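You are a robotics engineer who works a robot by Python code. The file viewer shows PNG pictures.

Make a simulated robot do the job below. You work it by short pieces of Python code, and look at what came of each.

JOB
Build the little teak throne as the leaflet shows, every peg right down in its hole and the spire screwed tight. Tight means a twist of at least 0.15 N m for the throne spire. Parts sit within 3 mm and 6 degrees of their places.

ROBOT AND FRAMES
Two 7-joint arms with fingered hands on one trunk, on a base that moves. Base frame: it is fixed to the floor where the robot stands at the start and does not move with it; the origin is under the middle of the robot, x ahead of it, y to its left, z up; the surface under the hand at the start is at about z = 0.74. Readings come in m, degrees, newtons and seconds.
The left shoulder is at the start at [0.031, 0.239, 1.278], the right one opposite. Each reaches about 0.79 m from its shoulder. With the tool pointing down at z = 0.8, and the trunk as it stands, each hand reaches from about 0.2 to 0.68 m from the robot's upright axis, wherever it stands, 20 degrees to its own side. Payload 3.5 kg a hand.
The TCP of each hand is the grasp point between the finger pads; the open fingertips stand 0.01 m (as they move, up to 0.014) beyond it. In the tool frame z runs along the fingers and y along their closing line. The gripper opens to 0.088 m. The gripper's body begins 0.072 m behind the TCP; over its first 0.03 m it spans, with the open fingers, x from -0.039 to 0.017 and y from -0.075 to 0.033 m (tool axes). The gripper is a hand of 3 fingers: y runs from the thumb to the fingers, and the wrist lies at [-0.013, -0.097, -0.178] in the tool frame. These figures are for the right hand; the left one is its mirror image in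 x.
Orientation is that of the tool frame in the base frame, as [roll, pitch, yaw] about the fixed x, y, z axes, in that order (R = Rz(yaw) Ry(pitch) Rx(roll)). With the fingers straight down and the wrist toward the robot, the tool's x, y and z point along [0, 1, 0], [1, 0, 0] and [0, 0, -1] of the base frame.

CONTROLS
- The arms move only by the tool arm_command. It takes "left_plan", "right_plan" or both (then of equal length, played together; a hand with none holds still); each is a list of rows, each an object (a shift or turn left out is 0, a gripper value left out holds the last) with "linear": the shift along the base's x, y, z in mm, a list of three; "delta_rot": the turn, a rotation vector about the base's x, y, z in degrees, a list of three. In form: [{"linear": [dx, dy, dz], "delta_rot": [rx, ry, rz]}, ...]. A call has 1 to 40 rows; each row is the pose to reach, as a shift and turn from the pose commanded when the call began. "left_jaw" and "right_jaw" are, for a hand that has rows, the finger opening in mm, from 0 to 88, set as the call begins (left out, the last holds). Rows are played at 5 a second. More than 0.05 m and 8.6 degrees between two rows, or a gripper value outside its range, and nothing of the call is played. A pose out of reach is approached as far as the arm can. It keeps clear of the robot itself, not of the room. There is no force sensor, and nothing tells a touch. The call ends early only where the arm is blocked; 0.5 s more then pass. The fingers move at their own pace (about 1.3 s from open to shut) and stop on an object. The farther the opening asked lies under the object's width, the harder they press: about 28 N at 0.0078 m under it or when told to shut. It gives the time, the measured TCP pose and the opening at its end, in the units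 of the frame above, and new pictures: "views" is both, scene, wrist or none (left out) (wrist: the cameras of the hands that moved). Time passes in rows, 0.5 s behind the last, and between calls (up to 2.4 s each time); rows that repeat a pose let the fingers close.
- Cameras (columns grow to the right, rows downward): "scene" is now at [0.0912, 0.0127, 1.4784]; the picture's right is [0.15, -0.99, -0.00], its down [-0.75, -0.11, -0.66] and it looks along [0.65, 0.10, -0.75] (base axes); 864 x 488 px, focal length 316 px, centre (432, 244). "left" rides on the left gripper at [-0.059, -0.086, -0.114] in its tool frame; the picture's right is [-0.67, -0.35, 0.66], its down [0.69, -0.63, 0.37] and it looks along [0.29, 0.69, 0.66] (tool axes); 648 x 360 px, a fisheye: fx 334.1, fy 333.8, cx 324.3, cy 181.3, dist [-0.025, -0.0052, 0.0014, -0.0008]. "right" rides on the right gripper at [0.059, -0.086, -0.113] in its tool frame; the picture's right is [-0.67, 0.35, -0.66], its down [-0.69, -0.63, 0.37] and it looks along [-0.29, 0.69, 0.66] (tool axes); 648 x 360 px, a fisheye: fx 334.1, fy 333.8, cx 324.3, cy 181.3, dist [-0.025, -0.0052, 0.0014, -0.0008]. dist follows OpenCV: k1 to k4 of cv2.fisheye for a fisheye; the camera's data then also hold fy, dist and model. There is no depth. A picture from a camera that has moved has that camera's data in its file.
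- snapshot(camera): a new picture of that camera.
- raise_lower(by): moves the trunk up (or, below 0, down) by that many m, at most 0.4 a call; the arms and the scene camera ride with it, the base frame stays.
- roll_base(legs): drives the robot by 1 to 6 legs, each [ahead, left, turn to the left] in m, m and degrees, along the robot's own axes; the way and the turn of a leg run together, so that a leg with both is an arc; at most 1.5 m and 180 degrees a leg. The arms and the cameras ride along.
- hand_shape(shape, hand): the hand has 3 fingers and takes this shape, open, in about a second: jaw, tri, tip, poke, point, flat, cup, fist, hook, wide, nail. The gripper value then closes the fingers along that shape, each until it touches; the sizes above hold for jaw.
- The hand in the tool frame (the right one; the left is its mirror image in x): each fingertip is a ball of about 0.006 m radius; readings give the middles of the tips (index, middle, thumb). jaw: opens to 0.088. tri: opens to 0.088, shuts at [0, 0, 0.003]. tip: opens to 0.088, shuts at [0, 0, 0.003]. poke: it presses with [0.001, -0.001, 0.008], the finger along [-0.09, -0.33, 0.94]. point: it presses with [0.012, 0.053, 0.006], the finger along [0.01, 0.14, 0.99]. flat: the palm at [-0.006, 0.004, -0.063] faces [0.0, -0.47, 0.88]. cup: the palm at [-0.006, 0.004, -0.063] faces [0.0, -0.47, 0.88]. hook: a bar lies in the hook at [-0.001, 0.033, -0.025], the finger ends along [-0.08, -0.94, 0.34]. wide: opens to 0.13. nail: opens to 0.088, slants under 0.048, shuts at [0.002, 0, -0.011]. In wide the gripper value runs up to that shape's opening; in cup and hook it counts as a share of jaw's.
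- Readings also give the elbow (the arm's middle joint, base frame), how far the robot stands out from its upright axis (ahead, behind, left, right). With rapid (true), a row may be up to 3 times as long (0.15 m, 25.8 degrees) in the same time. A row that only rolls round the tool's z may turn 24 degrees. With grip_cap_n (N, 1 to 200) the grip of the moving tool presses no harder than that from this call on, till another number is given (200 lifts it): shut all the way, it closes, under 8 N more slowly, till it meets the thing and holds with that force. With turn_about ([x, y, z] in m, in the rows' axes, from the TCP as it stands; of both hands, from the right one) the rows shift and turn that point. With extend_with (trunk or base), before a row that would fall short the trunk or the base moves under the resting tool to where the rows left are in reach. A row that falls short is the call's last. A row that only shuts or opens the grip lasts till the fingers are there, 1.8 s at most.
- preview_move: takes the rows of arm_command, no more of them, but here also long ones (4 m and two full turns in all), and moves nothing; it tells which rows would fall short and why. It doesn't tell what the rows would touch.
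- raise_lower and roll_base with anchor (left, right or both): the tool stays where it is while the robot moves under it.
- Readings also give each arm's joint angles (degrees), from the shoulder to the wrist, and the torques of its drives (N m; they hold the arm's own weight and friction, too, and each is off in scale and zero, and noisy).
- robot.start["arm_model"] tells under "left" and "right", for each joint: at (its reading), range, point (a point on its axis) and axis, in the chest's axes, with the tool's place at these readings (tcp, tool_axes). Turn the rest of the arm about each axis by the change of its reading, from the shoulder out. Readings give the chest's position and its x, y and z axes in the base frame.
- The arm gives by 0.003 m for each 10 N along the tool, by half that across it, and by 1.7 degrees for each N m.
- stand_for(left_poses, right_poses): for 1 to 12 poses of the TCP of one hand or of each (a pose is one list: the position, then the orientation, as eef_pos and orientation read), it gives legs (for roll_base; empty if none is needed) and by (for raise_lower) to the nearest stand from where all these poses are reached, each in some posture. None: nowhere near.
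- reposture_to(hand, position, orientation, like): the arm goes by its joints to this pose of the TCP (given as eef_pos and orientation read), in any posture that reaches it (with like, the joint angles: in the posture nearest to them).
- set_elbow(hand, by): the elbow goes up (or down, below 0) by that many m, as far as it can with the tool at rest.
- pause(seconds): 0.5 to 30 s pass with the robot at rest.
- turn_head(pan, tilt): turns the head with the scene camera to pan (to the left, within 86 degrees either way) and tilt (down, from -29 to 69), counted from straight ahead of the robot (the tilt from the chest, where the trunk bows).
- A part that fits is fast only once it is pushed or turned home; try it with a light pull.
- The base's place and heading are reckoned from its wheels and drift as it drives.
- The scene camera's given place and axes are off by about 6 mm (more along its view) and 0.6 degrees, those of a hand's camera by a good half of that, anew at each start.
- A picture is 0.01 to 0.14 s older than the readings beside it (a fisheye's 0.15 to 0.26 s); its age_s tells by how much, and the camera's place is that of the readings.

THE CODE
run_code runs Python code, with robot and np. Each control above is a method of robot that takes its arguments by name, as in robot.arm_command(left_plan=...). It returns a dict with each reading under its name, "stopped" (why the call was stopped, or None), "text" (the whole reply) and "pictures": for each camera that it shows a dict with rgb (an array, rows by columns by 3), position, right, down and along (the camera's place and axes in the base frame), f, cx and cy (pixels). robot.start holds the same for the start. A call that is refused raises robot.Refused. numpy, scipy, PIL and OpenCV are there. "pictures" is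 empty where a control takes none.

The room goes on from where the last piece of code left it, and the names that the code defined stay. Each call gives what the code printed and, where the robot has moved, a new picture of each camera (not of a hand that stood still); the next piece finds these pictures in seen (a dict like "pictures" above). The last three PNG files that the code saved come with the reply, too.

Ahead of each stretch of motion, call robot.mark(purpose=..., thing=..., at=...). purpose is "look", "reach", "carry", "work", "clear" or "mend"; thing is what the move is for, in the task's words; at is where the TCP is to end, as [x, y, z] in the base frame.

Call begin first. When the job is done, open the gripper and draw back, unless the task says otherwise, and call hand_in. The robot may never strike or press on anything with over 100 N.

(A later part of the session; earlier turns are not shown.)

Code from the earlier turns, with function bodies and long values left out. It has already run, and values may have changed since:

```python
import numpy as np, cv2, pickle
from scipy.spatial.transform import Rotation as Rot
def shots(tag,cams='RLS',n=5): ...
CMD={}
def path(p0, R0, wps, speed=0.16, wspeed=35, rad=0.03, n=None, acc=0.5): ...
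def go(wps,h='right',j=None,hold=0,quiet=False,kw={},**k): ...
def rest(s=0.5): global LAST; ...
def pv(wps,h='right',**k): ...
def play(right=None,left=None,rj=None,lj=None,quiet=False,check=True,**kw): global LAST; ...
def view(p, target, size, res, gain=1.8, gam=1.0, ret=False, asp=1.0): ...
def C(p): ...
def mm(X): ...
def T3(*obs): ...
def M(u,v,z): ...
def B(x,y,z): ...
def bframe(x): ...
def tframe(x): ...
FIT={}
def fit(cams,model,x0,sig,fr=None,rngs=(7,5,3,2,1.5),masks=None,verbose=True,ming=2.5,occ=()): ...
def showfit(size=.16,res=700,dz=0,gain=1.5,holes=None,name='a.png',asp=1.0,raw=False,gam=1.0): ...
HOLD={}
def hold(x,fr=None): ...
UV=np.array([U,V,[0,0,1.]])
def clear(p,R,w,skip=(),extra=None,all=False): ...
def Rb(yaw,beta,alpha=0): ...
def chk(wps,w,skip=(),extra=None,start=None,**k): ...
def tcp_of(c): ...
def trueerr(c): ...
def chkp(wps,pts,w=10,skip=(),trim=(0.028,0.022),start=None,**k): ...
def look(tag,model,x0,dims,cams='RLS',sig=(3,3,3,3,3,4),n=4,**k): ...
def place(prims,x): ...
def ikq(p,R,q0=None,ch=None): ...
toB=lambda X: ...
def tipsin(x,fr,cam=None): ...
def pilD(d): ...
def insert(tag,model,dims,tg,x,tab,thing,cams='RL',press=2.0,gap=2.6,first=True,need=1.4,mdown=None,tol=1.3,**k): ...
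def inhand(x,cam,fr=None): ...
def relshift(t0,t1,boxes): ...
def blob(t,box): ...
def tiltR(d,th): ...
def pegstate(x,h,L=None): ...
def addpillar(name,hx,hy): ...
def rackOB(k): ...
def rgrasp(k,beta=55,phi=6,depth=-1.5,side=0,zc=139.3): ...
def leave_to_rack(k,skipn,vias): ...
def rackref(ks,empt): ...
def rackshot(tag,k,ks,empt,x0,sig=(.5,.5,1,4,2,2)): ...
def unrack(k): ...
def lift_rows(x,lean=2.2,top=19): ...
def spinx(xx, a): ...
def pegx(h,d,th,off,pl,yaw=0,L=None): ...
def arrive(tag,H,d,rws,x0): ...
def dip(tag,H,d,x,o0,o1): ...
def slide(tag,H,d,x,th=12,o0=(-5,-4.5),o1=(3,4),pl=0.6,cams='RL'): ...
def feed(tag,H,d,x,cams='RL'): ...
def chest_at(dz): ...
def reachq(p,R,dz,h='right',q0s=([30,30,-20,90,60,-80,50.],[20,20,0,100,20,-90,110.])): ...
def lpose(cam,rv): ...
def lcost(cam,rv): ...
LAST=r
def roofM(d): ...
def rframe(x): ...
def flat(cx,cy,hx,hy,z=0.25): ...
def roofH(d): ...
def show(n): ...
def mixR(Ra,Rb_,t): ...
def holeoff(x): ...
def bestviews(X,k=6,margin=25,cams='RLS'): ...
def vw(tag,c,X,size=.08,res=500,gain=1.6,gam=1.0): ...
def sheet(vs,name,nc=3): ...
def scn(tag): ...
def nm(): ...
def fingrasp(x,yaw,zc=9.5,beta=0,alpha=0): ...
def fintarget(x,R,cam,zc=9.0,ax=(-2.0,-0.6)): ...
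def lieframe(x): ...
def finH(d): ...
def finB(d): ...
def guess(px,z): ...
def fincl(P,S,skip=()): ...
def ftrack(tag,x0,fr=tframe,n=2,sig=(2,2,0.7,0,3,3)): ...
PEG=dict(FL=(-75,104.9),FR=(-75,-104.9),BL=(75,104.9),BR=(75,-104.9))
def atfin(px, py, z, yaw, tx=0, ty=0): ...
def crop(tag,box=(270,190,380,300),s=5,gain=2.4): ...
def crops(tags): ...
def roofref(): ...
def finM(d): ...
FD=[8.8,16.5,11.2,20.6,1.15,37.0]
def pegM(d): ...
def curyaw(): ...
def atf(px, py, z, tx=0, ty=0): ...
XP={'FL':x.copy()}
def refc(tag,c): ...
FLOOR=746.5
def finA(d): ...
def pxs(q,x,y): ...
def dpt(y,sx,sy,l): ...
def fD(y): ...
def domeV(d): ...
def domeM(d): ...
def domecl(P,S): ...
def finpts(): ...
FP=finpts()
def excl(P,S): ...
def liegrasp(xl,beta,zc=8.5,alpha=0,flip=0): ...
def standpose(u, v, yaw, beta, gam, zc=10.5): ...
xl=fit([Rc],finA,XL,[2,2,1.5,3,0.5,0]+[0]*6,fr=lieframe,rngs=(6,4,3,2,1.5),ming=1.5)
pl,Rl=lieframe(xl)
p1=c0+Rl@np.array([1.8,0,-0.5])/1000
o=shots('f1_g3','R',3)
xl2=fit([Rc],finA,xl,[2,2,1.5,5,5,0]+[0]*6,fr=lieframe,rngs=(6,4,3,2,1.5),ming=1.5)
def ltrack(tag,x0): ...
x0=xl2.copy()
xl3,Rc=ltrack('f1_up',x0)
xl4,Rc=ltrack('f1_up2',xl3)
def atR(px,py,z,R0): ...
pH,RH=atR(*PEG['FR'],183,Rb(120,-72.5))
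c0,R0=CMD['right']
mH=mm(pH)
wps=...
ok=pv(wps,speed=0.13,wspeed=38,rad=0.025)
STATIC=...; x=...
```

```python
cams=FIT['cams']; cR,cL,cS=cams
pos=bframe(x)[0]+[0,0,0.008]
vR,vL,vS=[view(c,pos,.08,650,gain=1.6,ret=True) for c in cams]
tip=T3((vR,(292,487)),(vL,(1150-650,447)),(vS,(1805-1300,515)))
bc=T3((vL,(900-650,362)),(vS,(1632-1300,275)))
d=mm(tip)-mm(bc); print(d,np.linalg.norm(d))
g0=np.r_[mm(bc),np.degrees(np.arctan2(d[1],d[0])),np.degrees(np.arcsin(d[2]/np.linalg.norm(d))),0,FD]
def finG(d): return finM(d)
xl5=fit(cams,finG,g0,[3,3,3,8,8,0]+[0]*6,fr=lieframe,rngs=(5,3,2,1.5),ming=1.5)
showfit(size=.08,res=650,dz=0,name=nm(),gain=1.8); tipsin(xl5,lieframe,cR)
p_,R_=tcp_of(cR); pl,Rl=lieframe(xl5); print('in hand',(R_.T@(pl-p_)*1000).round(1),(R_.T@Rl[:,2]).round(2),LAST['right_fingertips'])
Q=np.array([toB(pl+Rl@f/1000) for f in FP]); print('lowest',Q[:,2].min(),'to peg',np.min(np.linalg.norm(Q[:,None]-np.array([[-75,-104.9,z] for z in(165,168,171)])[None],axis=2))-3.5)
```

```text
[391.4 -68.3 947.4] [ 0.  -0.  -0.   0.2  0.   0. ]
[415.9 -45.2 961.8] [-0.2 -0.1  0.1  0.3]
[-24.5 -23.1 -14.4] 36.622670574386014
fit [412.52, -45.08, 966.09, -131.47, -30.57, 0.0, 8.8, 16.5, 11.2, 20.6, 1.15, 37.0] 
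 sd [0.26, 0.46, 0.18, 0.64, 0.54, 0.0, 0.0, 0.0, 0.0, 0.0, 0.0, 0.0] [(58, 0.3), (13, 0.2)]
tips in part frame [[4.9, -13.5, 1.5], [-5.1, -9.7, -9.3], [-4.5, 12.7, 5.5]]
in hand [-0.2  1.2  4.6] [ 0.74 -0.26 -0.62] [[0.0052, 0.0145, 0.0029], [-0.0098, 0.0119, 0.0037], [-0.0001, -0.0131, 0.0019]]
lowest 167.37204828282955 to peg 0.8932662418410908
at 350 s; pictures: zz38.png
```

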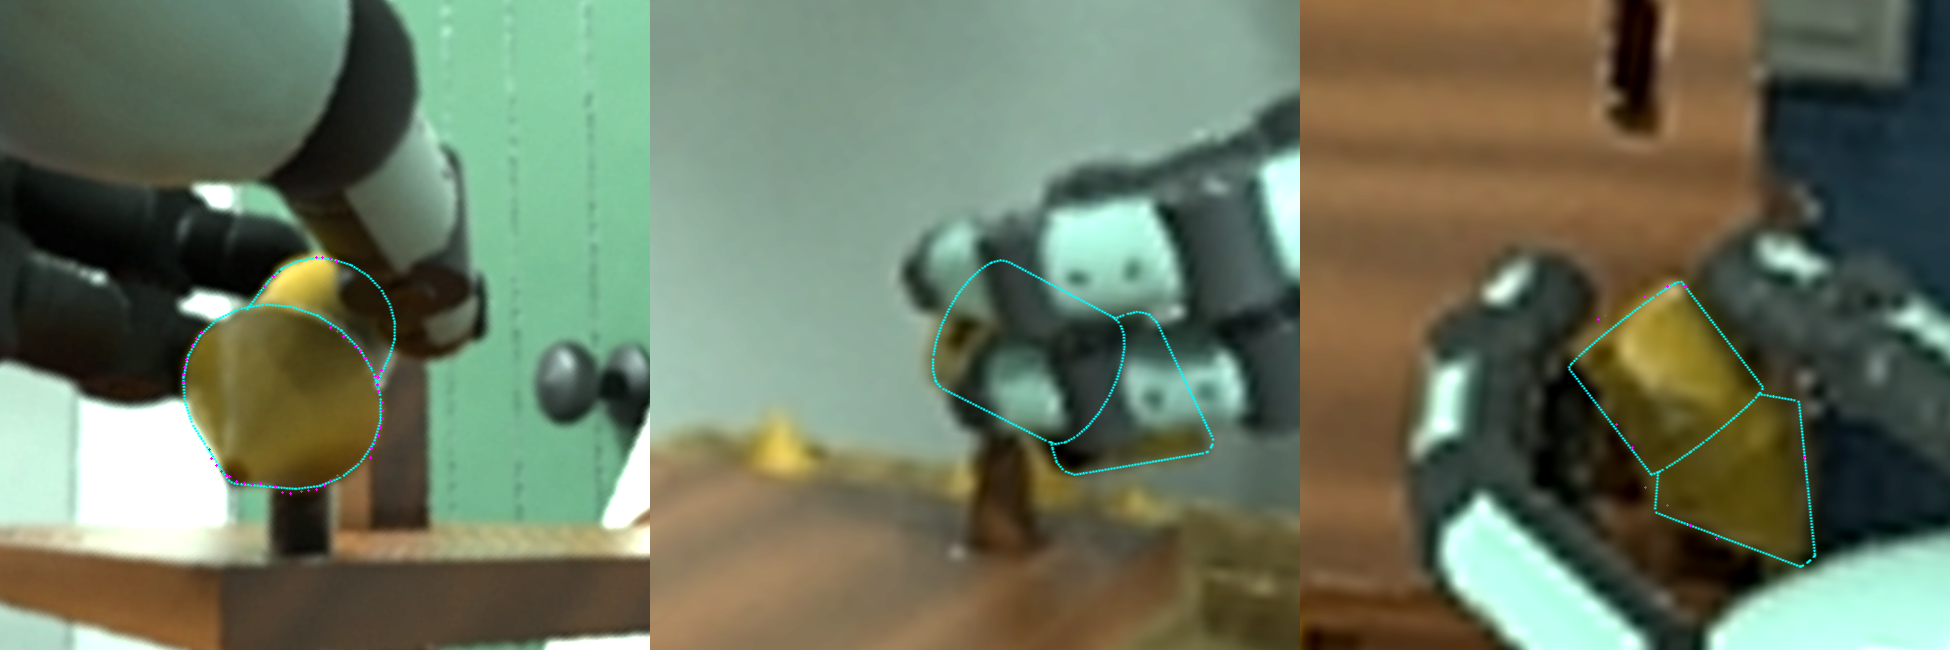

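```python
c0,R0=CMD['right']; m0=mm(c0); Rt=Rb(100,-40); pT=M(535,-268,797)
wps=[(c0+M(-4,-7,15),R0),(M(m0[0]+2,m0[1]-65,m0[2]+16),R0),(M(470,-200,900),mixR(R0,Rt,0.55)),(M(528,-260,825),Rt),(pT,Rt)]
ps=path(c0,R0,wps,speed=0.09,wspeed=30,rad=0.015,acc=0.12)
for p,R in ps[::3]+[ps[-1]]: print(mm(p),[(a,float(b)) for a,b in clear(p,R,15,extra=excl,all=True)[:2]])
ok=pv(wps,speed=0.09,wspeed=30,rad=0.015,acc=0.12)
if ok:
    robot.mark(purpose="mend",thing="finial",at=M(560,-268,758).tolist())
    go(wps,speed=0.09,wspeed=30,rad=0.015,acc=0.12)
    rest(); o=shots('f1_b','RLS',4); Rc=C(o['R']); Sc=refc('f1_b','S'); print(LAST['right_gripper_width'],LAST['right_fingertips'])
    vs=[view(c,pT-[0,0,0.012],.09,650,gain=2.0,ret=True) for c in(Rc,C(o['L']),Sc)]; sheet(vs,nm(),3)
```

```text
[408.1 -49.5 971.7] [('GFR', 6.1), ('roof', 21.3)]
[407.6 -81.5 984.2] [('GFR', 24.9), ('roof', 34.2)]
[ 418.8 -124.8  973.3] [('roof', 47.9), ('GFR', 54.5)]
[ 440.7 -156.9  942. ] [('roof', 68.0), ('PFR', 77.1)]
[ 462.6 -189.1  910.6] [('roof', 94.8), ('PFR', 103.3)]
[ 487.  -217.6  878. ] [('rest2', 108.1), ('rimL', 115.6)]
[ 512.9 -244.3  844.6] [('rest2', 80.2), ('tray', 86.2)]
[ 532.3 -264.9  807.9] [('tray', 49.5), ('table', 56.0)]
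[ 535. -268.  797.] [('tray', 38.6), ('table', 45.1)]
24 every row is in reach
right at [ 536.3 -267.3  797.9] err uvz [1.3 0.7 0.9] rot [-0.1 -0.2 -0.5] w 0.012 q [-8, 32, 13, 94, 95, -66, -97] elb [ 0.164 -0.431  0.972]
0.012 [[0.0052, 0.0145, 0.0029], [-0.0098, 0.0119, 0.0037], [0.0002, -0.0127, 0.0031]]
at 356 s; pictures: scene, right, zz39.png
```

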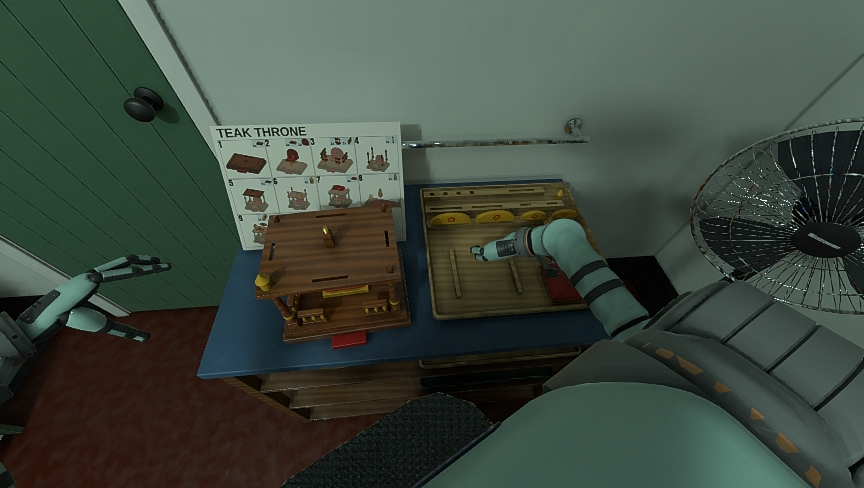

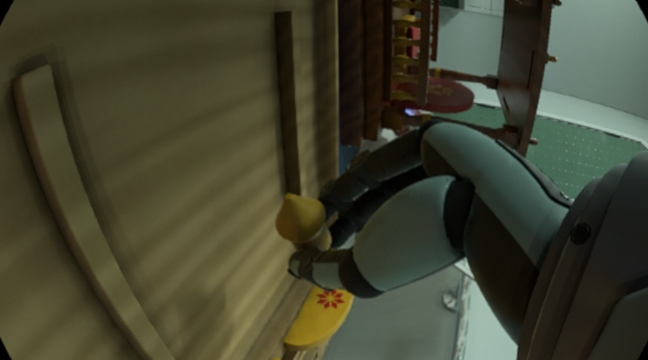

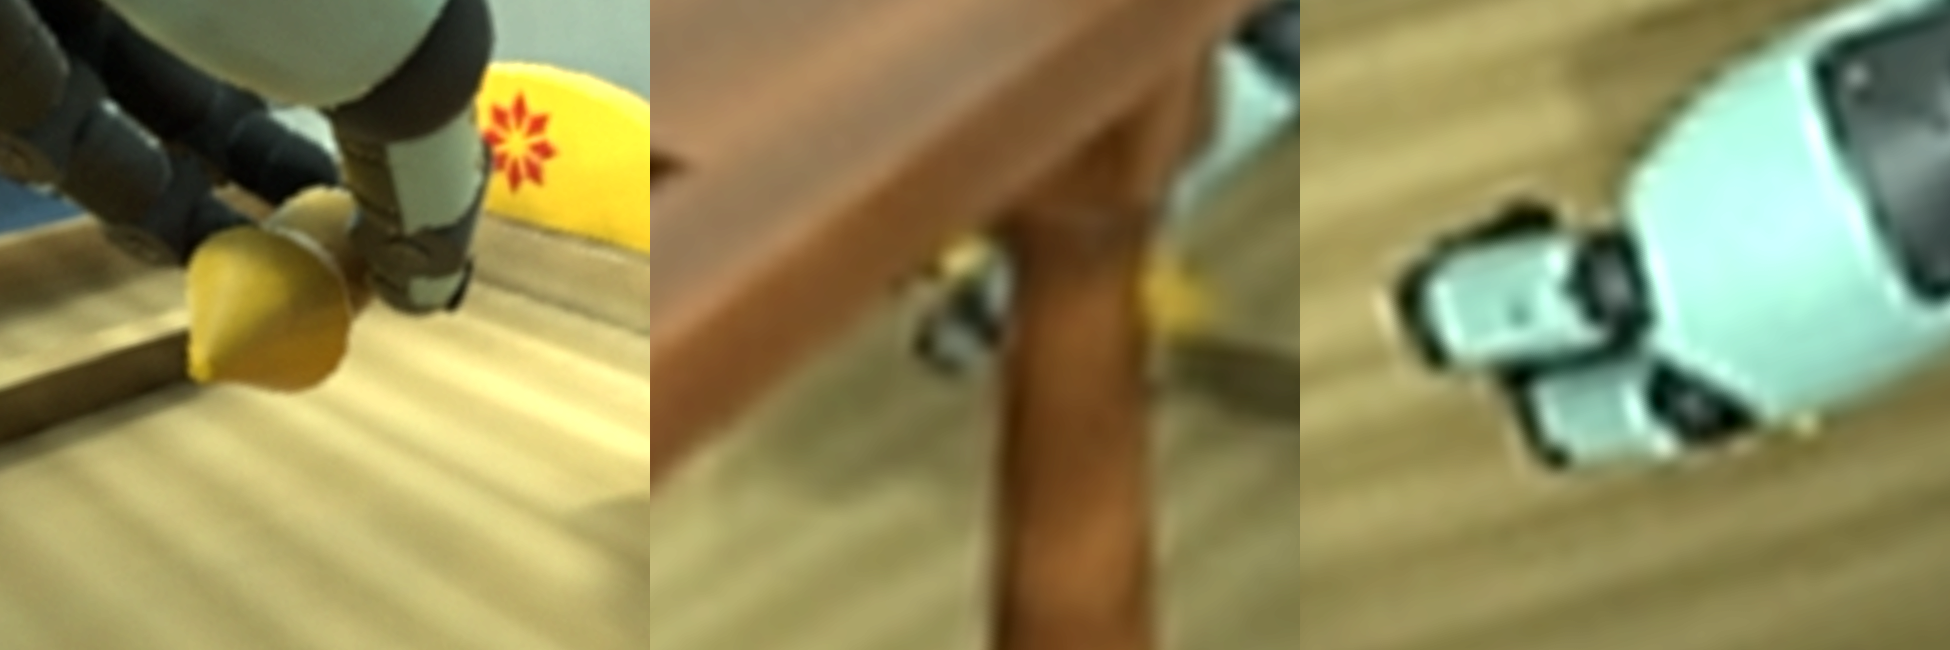

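```python
def lie_from_hand(pin,ax,cam):
    p_,R_=tcp_of(cam); P=mm(p_+R_@np.array(pin)/1000); d=UV@(R_@np.array(ax)); d/=np.linalg.norm(d)
    return np.r_[P,np.degrees(np.arctan2(d[1],d[0])),np.degrees(np.arcsin(d[2])),0,FD]
g0=lie_from_hand([-0.2,1.2,4.6],[0.8,-0.2,-0.56],Rc); print(g0[:5])
xl6=fit([Rc],finG,g0,[2,2,2,8,8,0]+[0]*6,fr=lieframe,rngs=(7,5,3,2,1.5),ming=1.5)
showfit(size=.07,res=800,dz=0,name=nm(),gain=1.8,raw=True); tipsin(xl6,lieframe,Rc)
p_,R_=tcp_of(Rc); pl,Rl=lieframe(xl6); print('in hand',(R_.T@(pl-p_)*1000).round(1),(R_.T@Rl[:,2]).round(2)); trueerr(Rc)
crops(('f1_up2','f1_h','f1_b'))
```

```text
[ 538.         -265.8         794.5        -158.94331015   -5.01565376]
fit [539.08, -265.07, 794.57, -158.6, -5.79, 0.0, 8.8, 16.5, 11.2, 20.6, 1.15, 37.0] 
 sd [0.46, 0.54, 0.22, 0.65, 0.4, 0.0, 0.0, 0.0, 0.0, 0.0, 0.0, 0.0] [(79, 0.37)]
tips in part frame [[1.9, -13.8, 3.8], [-6.0, -8.8, -8.2], [-1.4, 13.6, 5.3]]
in hand [-1.1  1.8  5.3] [ 0.81 -0.21 -0.55]
true tcp - cmd [0.2 0.5 0.9] [-0.06 -0.14 -0.57]
at 356 s; pictures: zz40.png, zz41.png
```

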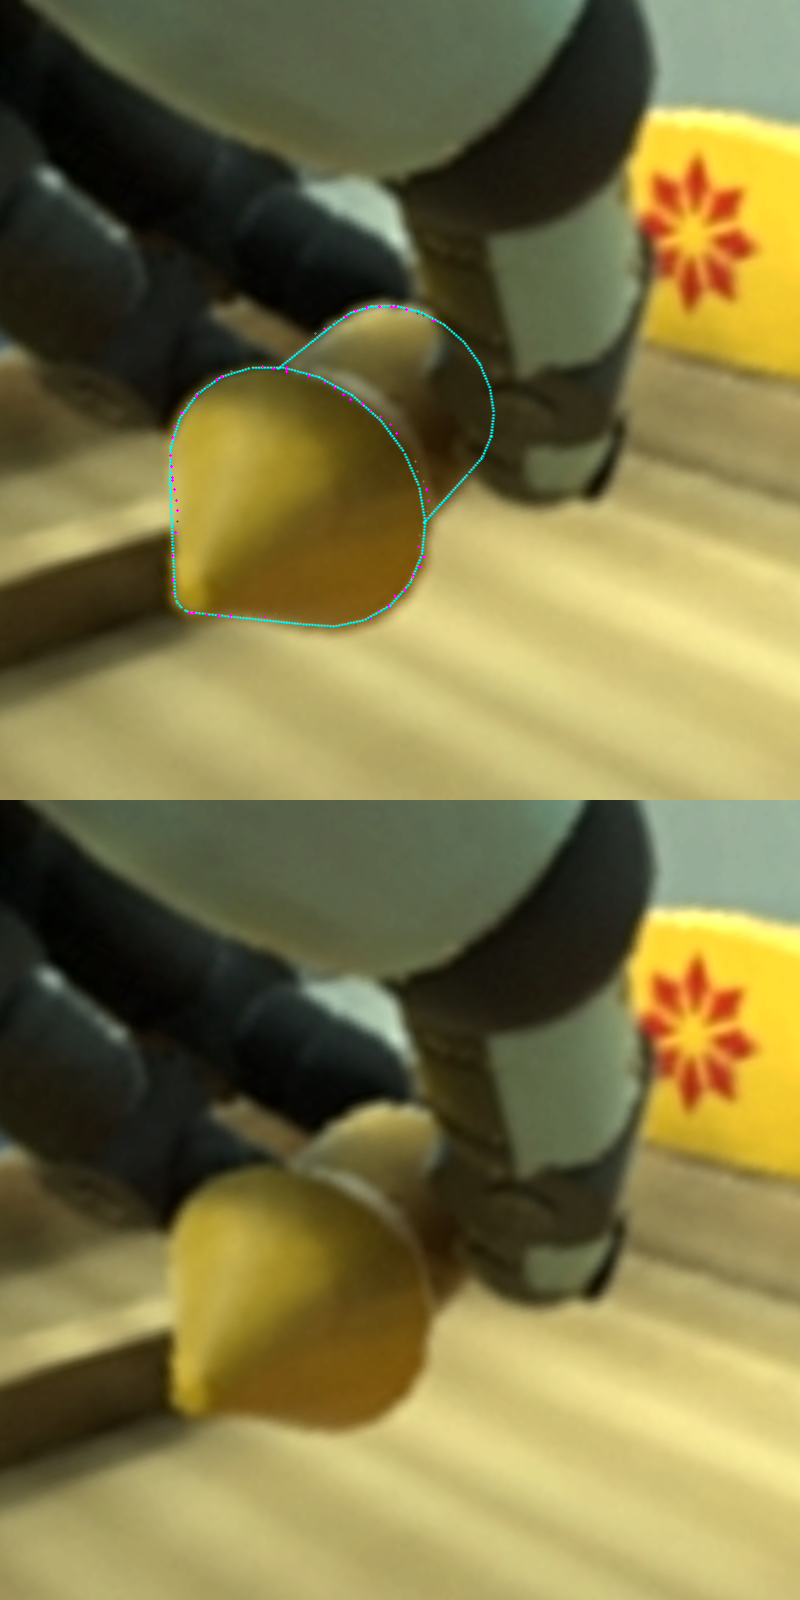

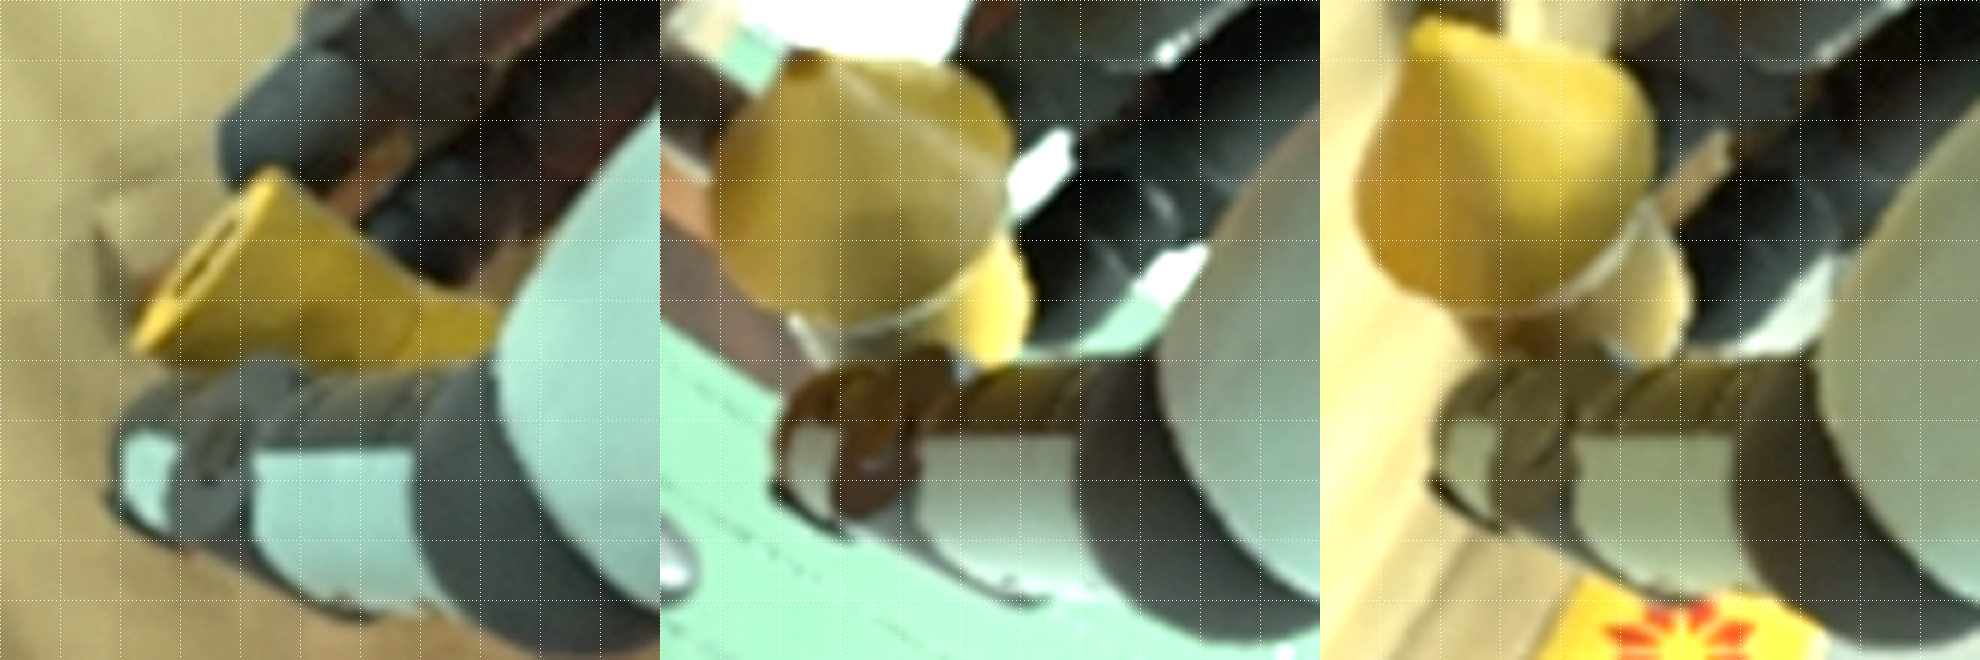

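```python
c0,R0=CMD['right']; dz=xl6[2]-(FLOOR+8.75)-0.3
p1=c0-[0,0,dz/1000]; print(dz,[(a,float(b)) for a,b in clear(p1+M(0.2,0.5,0.9),R0,24,extra=excl,all=True)[:3]])
go([(p1+[0,0,0.008],R0),(p1,R0)],speed=0.04,rad=0.004,acc=0.08)
play(right=[(p1,R0)]*2,rj=24,check=False,quiet=True); rest(0.5)
o=shots('f1_l','RS',4); Rc=C(o['R'])
g0=xl6.copy(); g0[2]=FLOOR+8.75; g0[4]=6.6
xl7=fit([Rc],finG,g0,[3,3,1,8,2,0]+[0]*6,fr=lieframe,rngs=(7,5,3,2,1.5),ming=1.5)
showfit(size=.08,res=800,dz=0,name=nm(),gain=1.8,raw=True); tipsin(xl7,lieframe,Rc); trueerr(Rc)
```

```text
39.01915483500734 [('tray', 0.5), ('table', 7.0), ('rest2', 31.4)]
right at [ 536.9 -268.3  758.5] err uvz [ 1.9 -0.3  0.5] rot [-0.  -0.3 -0.5] w 0.012 q [-6, 29, 13, 86, 96, -64, -105] elb [ 0.168 -0.415  0.962]
fit [537.5, -268.95, 755.28, -160.89, 7.96, 0.0, 8.8, 16.5, 11.2, 20.6, 1.15, 37.0] 
 sd [0.44, 0.48, 0.3, 0.49, 0.48, 0.0, 0.0, 0.0, 0.0, 0.0, 0.0, 0.0] [(64, 0.29)]
tips in part frame [[1.8, -21.6, -0.4], [-8.7, -17.3, -10.8], [-1.6, 17.4, 2.8]]
true tcp - cmd [ 1.  -0.4  1.1] [-0.04 -0.09 -0.57]
at 360 s; pictures: scene, right, zz42.png
```

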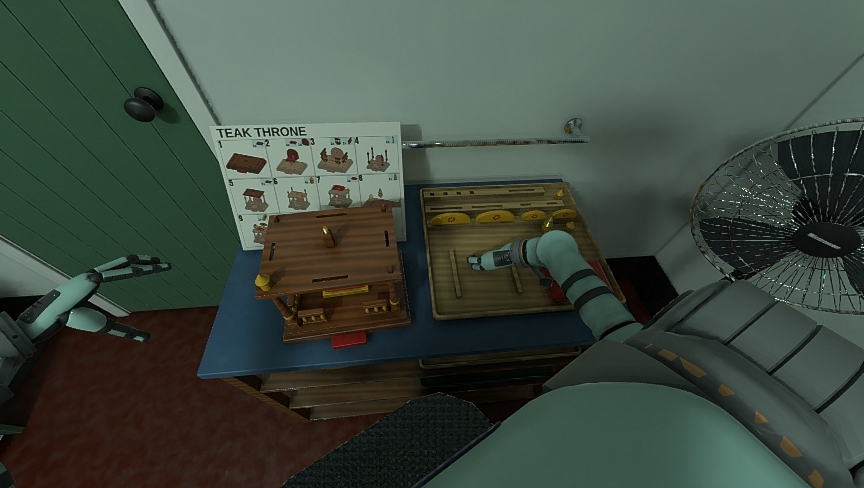

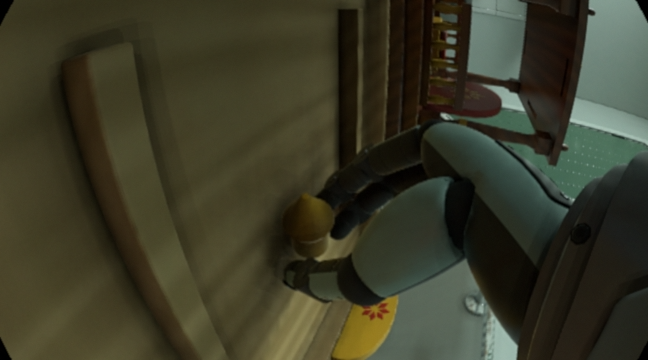

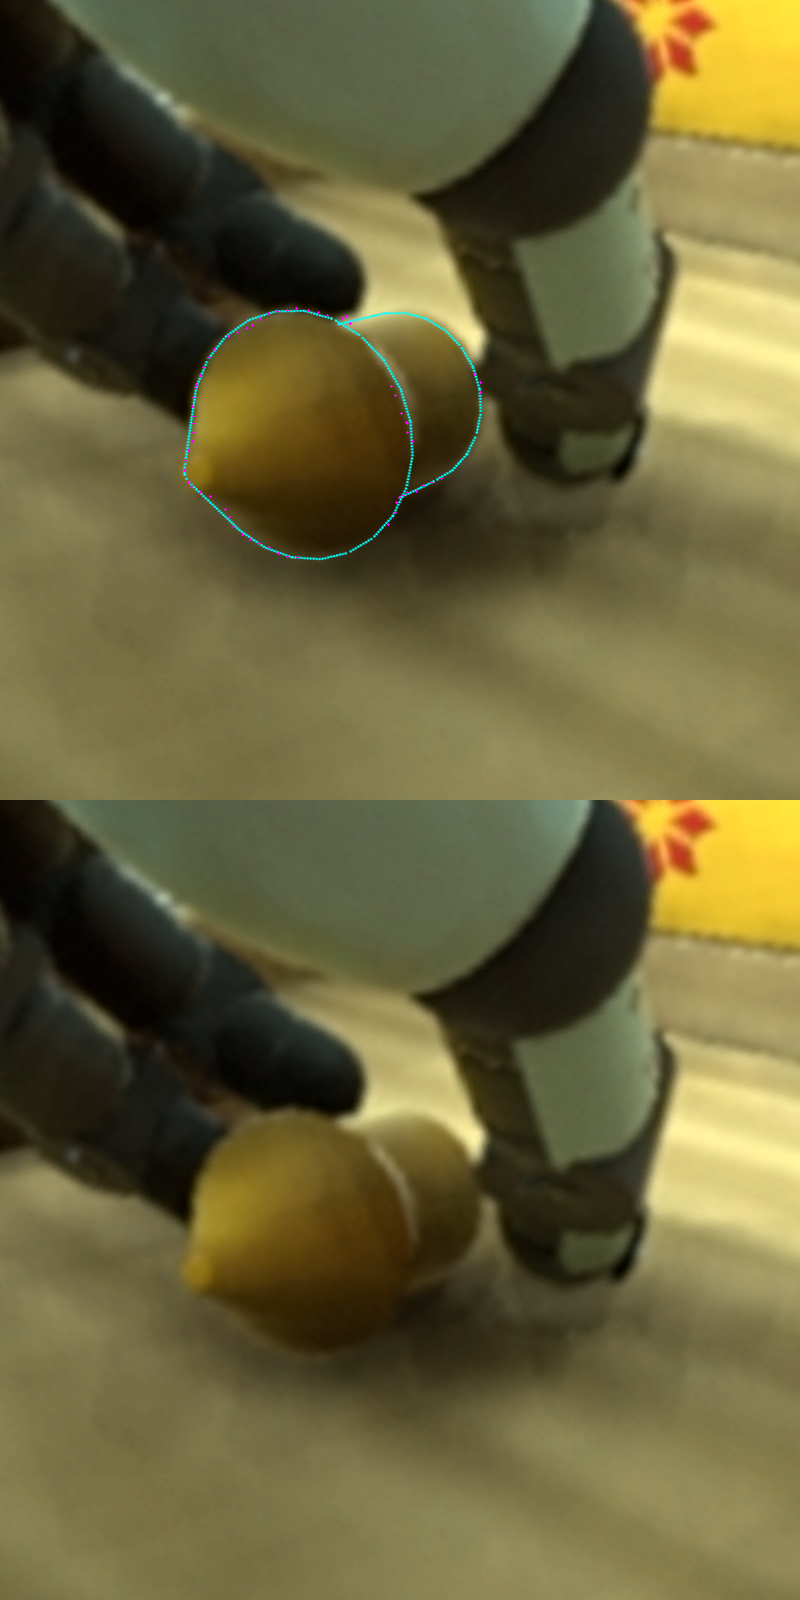

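```python
XL=xl7.copy(); pl,Rl=lieframe(XL); dte=tcp_of(Rc)[0]-CMD['right'][0]
Rg=Rb(XL[3]+270,-48); pg=pl+Rl[:,2]*(10-1.6)/1000-Rg@np.array([-0.5,-0.6,3.1])/1000+[0,0,0.0008]-dte
print(mm(pg),[(a,float(b)) for a,b in clear(pg+dte,Rg,28,extra=excl,all=True)],ikq(pg,Rg,LAST['right_joint angles'])[:2])
c0,R0=CMD['right']
play(right=[(c0+[0,0,0.002],mixR(R0,Rg,0.15)),((c0+pg)/2+[0,0,0.002],mixR(R0,Rg,0.55)),(pg+[0,0,0.001],mixR(R0,Rg,0.92)),(pg,Rg)],rj=28)
rest(); o=shots('f1_l2','RLS',4); Rc=C(o['R'])
xl8=fit([Rc],finG,XL,[3,3,0.7,4,1,0]+[0]*6,fr=lieframe,rngs=(6,4,3,2,1.5),ming=1.5)
showfit(size=.08,res=800,dz=0,name=nm(),gain=2.2,raw=True); tipsin(xl8,lieframe,Rc); trueerr(Rc)
sheet([view(C(o['L']),pl,.09,600,gain=2.0),view(C(o['S']),pl,.09,600,gain=2.0)],nm(),2)
```

```text
[ 525.9 -271.6  757.9] [('tray', 0.4), ('lying', 5.2), ('table', 6.9), ('dome', 19.9)] ([-7, 27, 16, 82, 107, -71, -124], np.float64(0.0))
right at [ 527.1 -270.9  758.4] err uvz [1.2 0.6 0.5] rot [ 0.1 -0.1 -0.5] w 0.027 q [-7, 28, 16, 83, 107, -69, -124] elb [ 0.161 -0.411  0.962]
fit [535.4, -269.63, 754.68, -160.39, 7.61, 0.0, 8.8, 16.5, 11.2, 20.6, 1.15, 37.0] 
 sd [0.49, 0.69, 0.25, 0.69, 0.47, 0.0, 0.0, 0.0, 0.0, 0.0, 0.0, 0.0] [(63, 0.32)]
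tips in part frame [[3.5, -21.6, 11.0], [-8.8, -22.1, 1.8], [-0.5, 18.6, 8.1]]
true tcp - cmd [-1.1  0.3  0.6] [ 0.1  -0.11 -0.49]
at 361 s; pictures: scene, right, zz43.png, zz44.png
```

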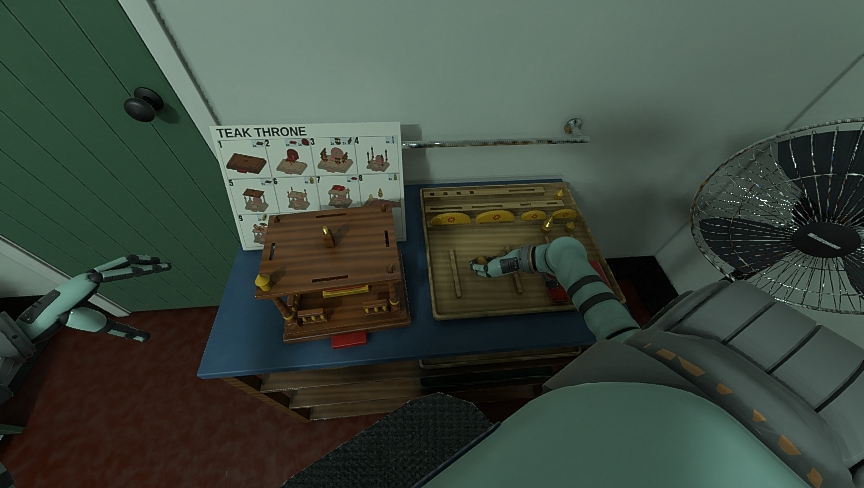

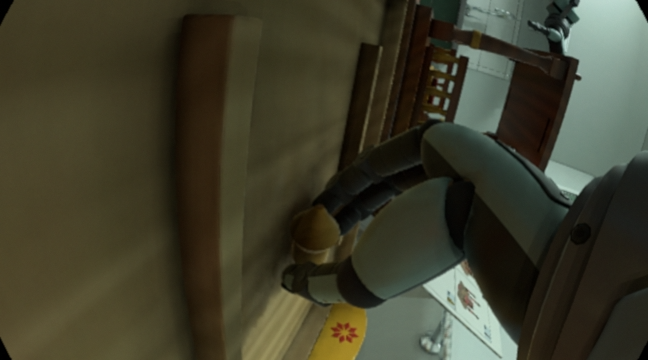

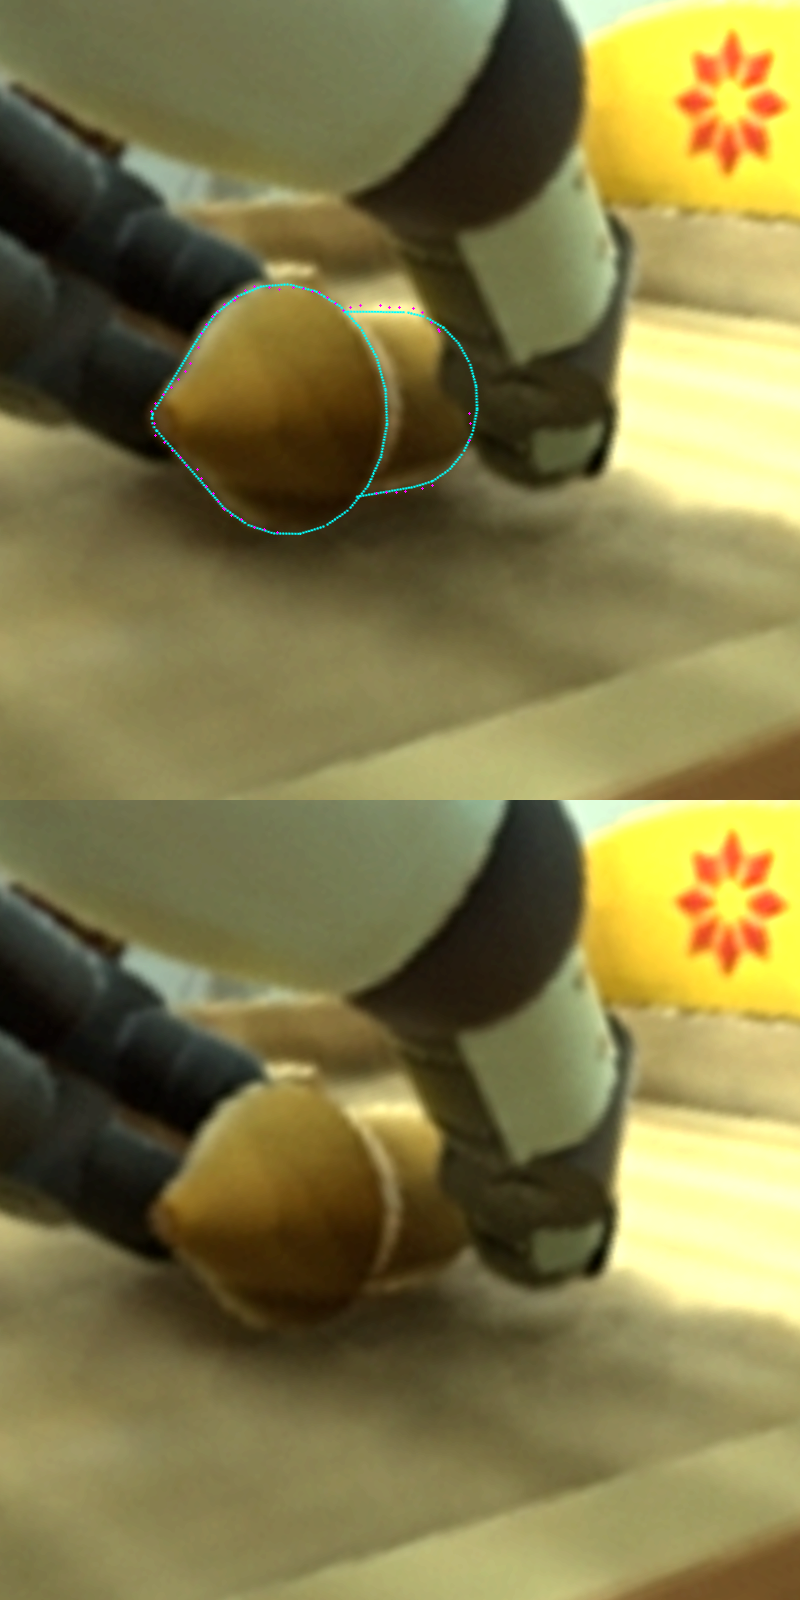

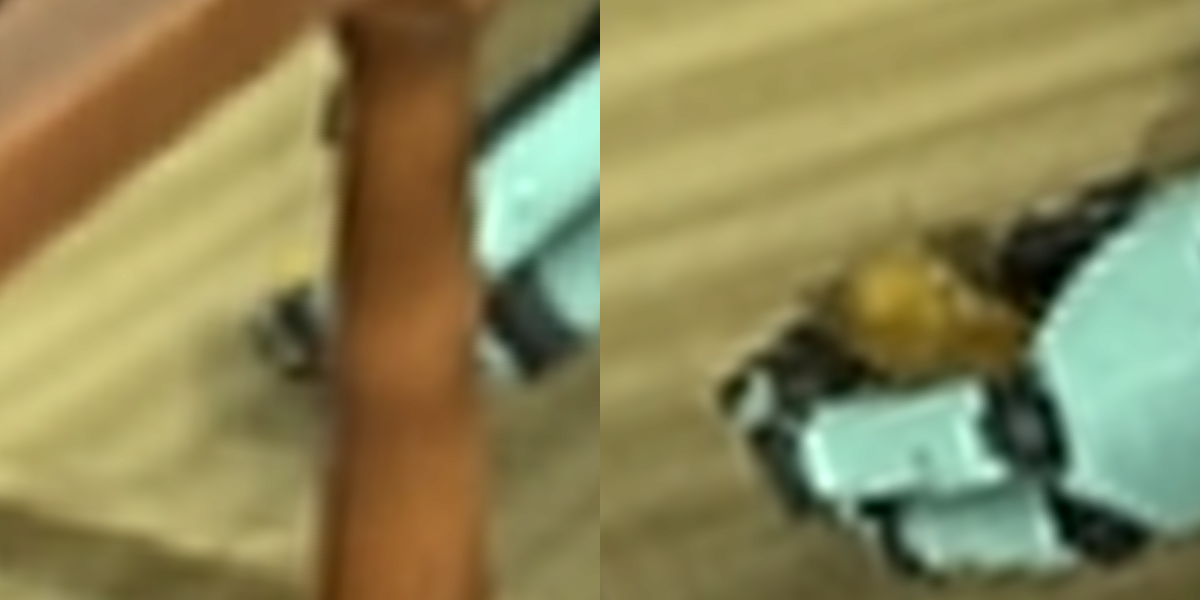

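```python
pl,Rl=lieframe(xl8); c0,R0=CMD['right']; p1=c0+Rl@np.array([0.7,0,1.3])/1000
play(right=[(p1,R0)]*3,rj=11.5,check=False,grip_cap_n=8); rest(1.0)
def ltrack(tag,x0,sig=(2,2,1.5,6,6,0)):
    o=shots(tag,'R',3); Rc=C(o['R'])
    xl=fit([Rc],finG,x0,list(sig)+[0]*6,fr=lieframe,rngs=(7,5,3,2,1.5),ming=1.5,verbose=False)
    p_,R_=tcp_of(Rc); pl,Rl=lieframe(xl); IH=((R_.T@(pl-p_)*1000),(R_.T@Rl[:,2])); print(xl[:5].round(1),'in hand',IH[0].round(1),IH[1].round(2),LAST['right_gripper_width']); return xl,Rc,IH
xl9,Rc,IH=ltrack('f1_g4',xl8); tipsin(xl9,lieframe,Rc); print(LAST['right_fingertips'])
showfit(size=.08,res=700,dz=0,name=nm(),gain=2.2,raw=True)
```

```text
right at [ 524.5 -272.7  758.7] err uvz [-0.1 -0.6  1.4] rot [ 0.2 -0.1 -0.4] w 0.0142 q [-8, 28, 16, 83, 107, -69, -124] elb [ 0.159 -0.411  0.962]
[ 535.3 -270.4  755.1 -160.2    8.9] in hand [-4.4 -1.3  9.9] [ 0.55 -0.02 -0.84] 0.0141
tips in part frame [[3.4, -15.3, 10.4], [-8.3, -13.3, 2.9], [-0.7, 11.2, 9.0]]
[[0.0043, 0.0138, 0.0028], [-0.0096, 0.012, 0.0028], [-0.0003, -0.0127, 0.0022]]
at 363 s; pictures: scene, right, zz45.png
```

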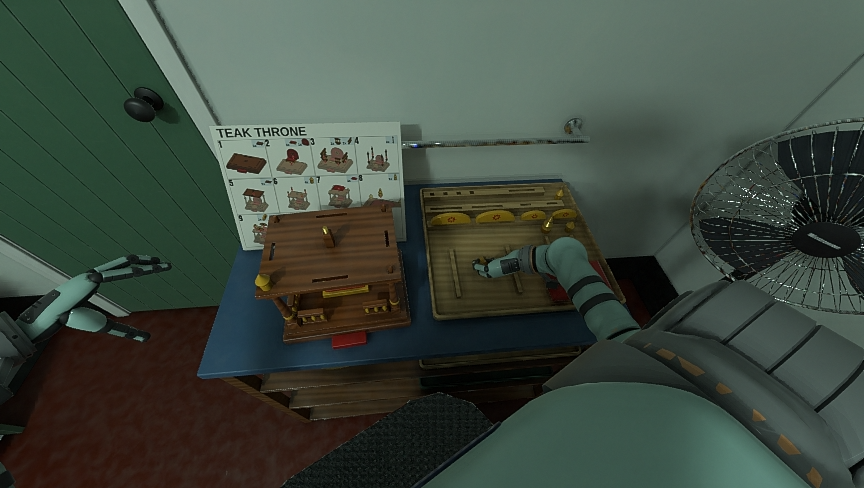

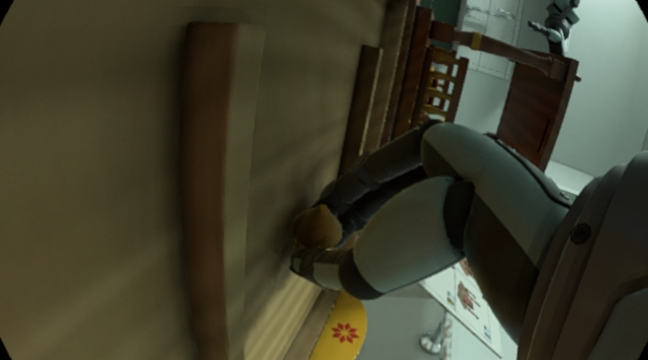

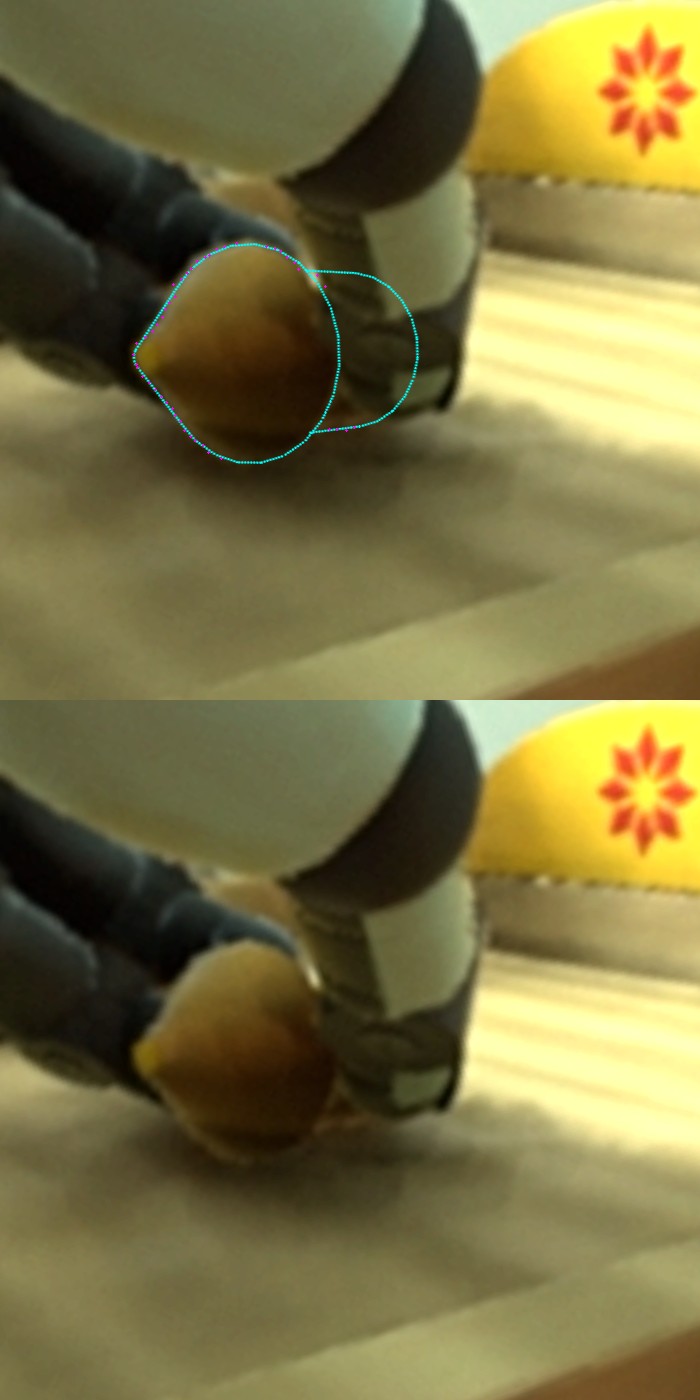

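```python
XL=None; hold(xl9,lieframe)
for yaw in(20,40,60,80,100):
    p,R=atR(*PEG['FR'],176,Rb(yaw,33)); print(yaw,ikq(p,R,[10,50,-20,110,70,-60,20])[:2],[(a,float(b)) for a,b in clear(p,R,14,all=True,skip=('GFR','PFR'))[:2]])
pH,RH=atR(*PEG['FR'],182,Rb(60,33)); c0,R0=CMD['right']
pU=M(500,-255,795)
wps=[(c0+[0,0,0.018],mixR(R0,RH,0.06)),(M(510,-262,790),mixR(R0,RH,0.6)),(pU,RH)]
chk(wps,14,extra=domecl,rad=0.012); pv(wps,speed=0.06,wspeed=36,rad=0.012)
```

```text
part in tool [-5.5 -2.   9.4] [ 25.5 -26.5 -87.6]
20 ([6, 37, -13, 137, 61, -88, 83], np.float64(0.0)) [('roof', 13.1), ('post', 92.3)]
40 ([14, 53, -19, 128, 80, -70, 61], np.float64(0.0)) [('roof', 13.1), ('post', 84.3)]
60 ([22, 56, -24, 118, 104, -71, 35], np.float64(0.0)) [('roof', 13.1), ('post', 77.9)]
80 ([30, 52, -27, 107, 122, -86, 18], np.float64(0.0)) [('roof', 13.1), ('post', 70.1)]
100 ([40, 48, -33, 96, 136, -103, 8], np.float64(0.0)) [('roof', 13.1), ('stud', 63.7)]
min clear -0.6 tray at [ 524.6 -272.   757.9]
15 every row is in reach
at 363 s; pictures: scene
```

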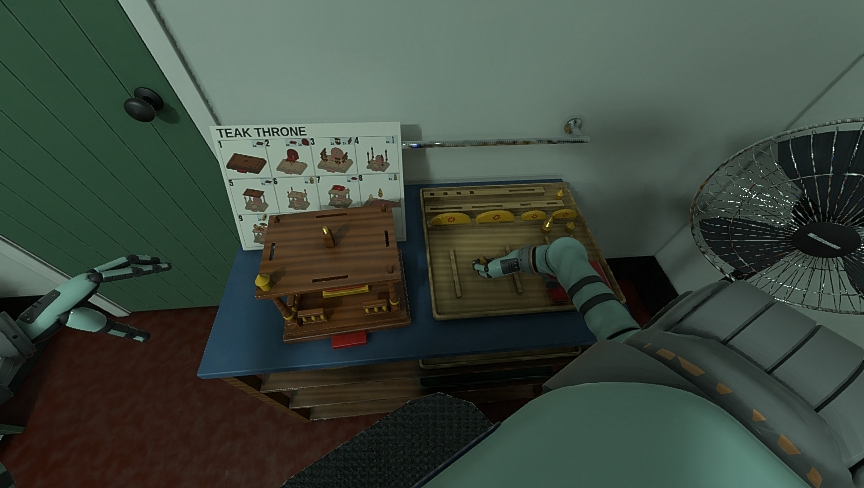

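```python
robot.mark(purpose="mend",thing="finial",at=atR(*PEG['FR'],159.3,Rb(60,33))[0].tolist())
go(wps,speed=0.06,wspeed=36,rad=0.012); rest(0.5)
def tup(IH,cam):
    p_,R_=tcp_of(cam); P=mm(p_+R_@IH[0]/1000); d=UV@(R_@IH[1]); return np.r_[P,0,-np.degrees(np.arcsin(d[1])),np.degrees(np.arcsin(d[0])),FD]
def utrack(tag,IH,extra=()):
    o=shots(tag,'RS',3); Rc=C(o['R']); g=tup(IH,Rc)
    x=fit([Rc],finM,g,[2,2,1.5,0,8,8]+[0]*6,fr=tframe,rngs=(7,5,3,2,1.5),ming=1.5,verbose=False)
    p_,R_=tcp_of(Rc); pl,Rl=tframe(x); IH=((R_.T@(pl-p_)*1000),(R_.T@Rl[:,2])); print(x[:6].round(1),'in hand',IH[0].round(1),IH[1].round(2),LAST['right_gripper_width'],LAST['right_fingertips']); return x,Rc,IH
x,Rc,IH=utrack('f1_u',IH); rest(1.5); x,Rc,IH=utrack('f1_u2',IH)
showfit(size=.07,res=600,dz=12,name=nm(),gain=2.0,raw=True); crops(('f1_g4','f1_u','f1_u2'))
```

```text
right at [ 501.4 -255.5  796.9] err uvz [ 1.4 -0.5  1.9] rot [-0.4 -0.2  0.3] w 0.0128 q [10, 50, -8, 69, 127, -87, -21] elb [ 0.278 -0.444  1.031]
[ 496.  -254.   785.5    0.     6.3   14.7] in hand [-0.9 -0.9 11.3] [ 0.29  0.01 -0.96] 0.0119 [[0.0043, 0.0138, 0.0028], [-0.0085, 0.0098, 0.0026], [-0.0003, -0.0105, 0.002]]
[ 495.5 -253.4  785.6    0.     8.9   16.2] in hand [-0.2 -0.7 11.7] [ 0.25 -0.02 -0.97] 0.0109 [[0.0066, 0.0129, 0.0029], [-0.0085, 0.0098, 0.0026], [-0.0003, -0.0105, 0.002]]
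at 369 s; pictures: scene, right, zz46.png, zz47.png
```

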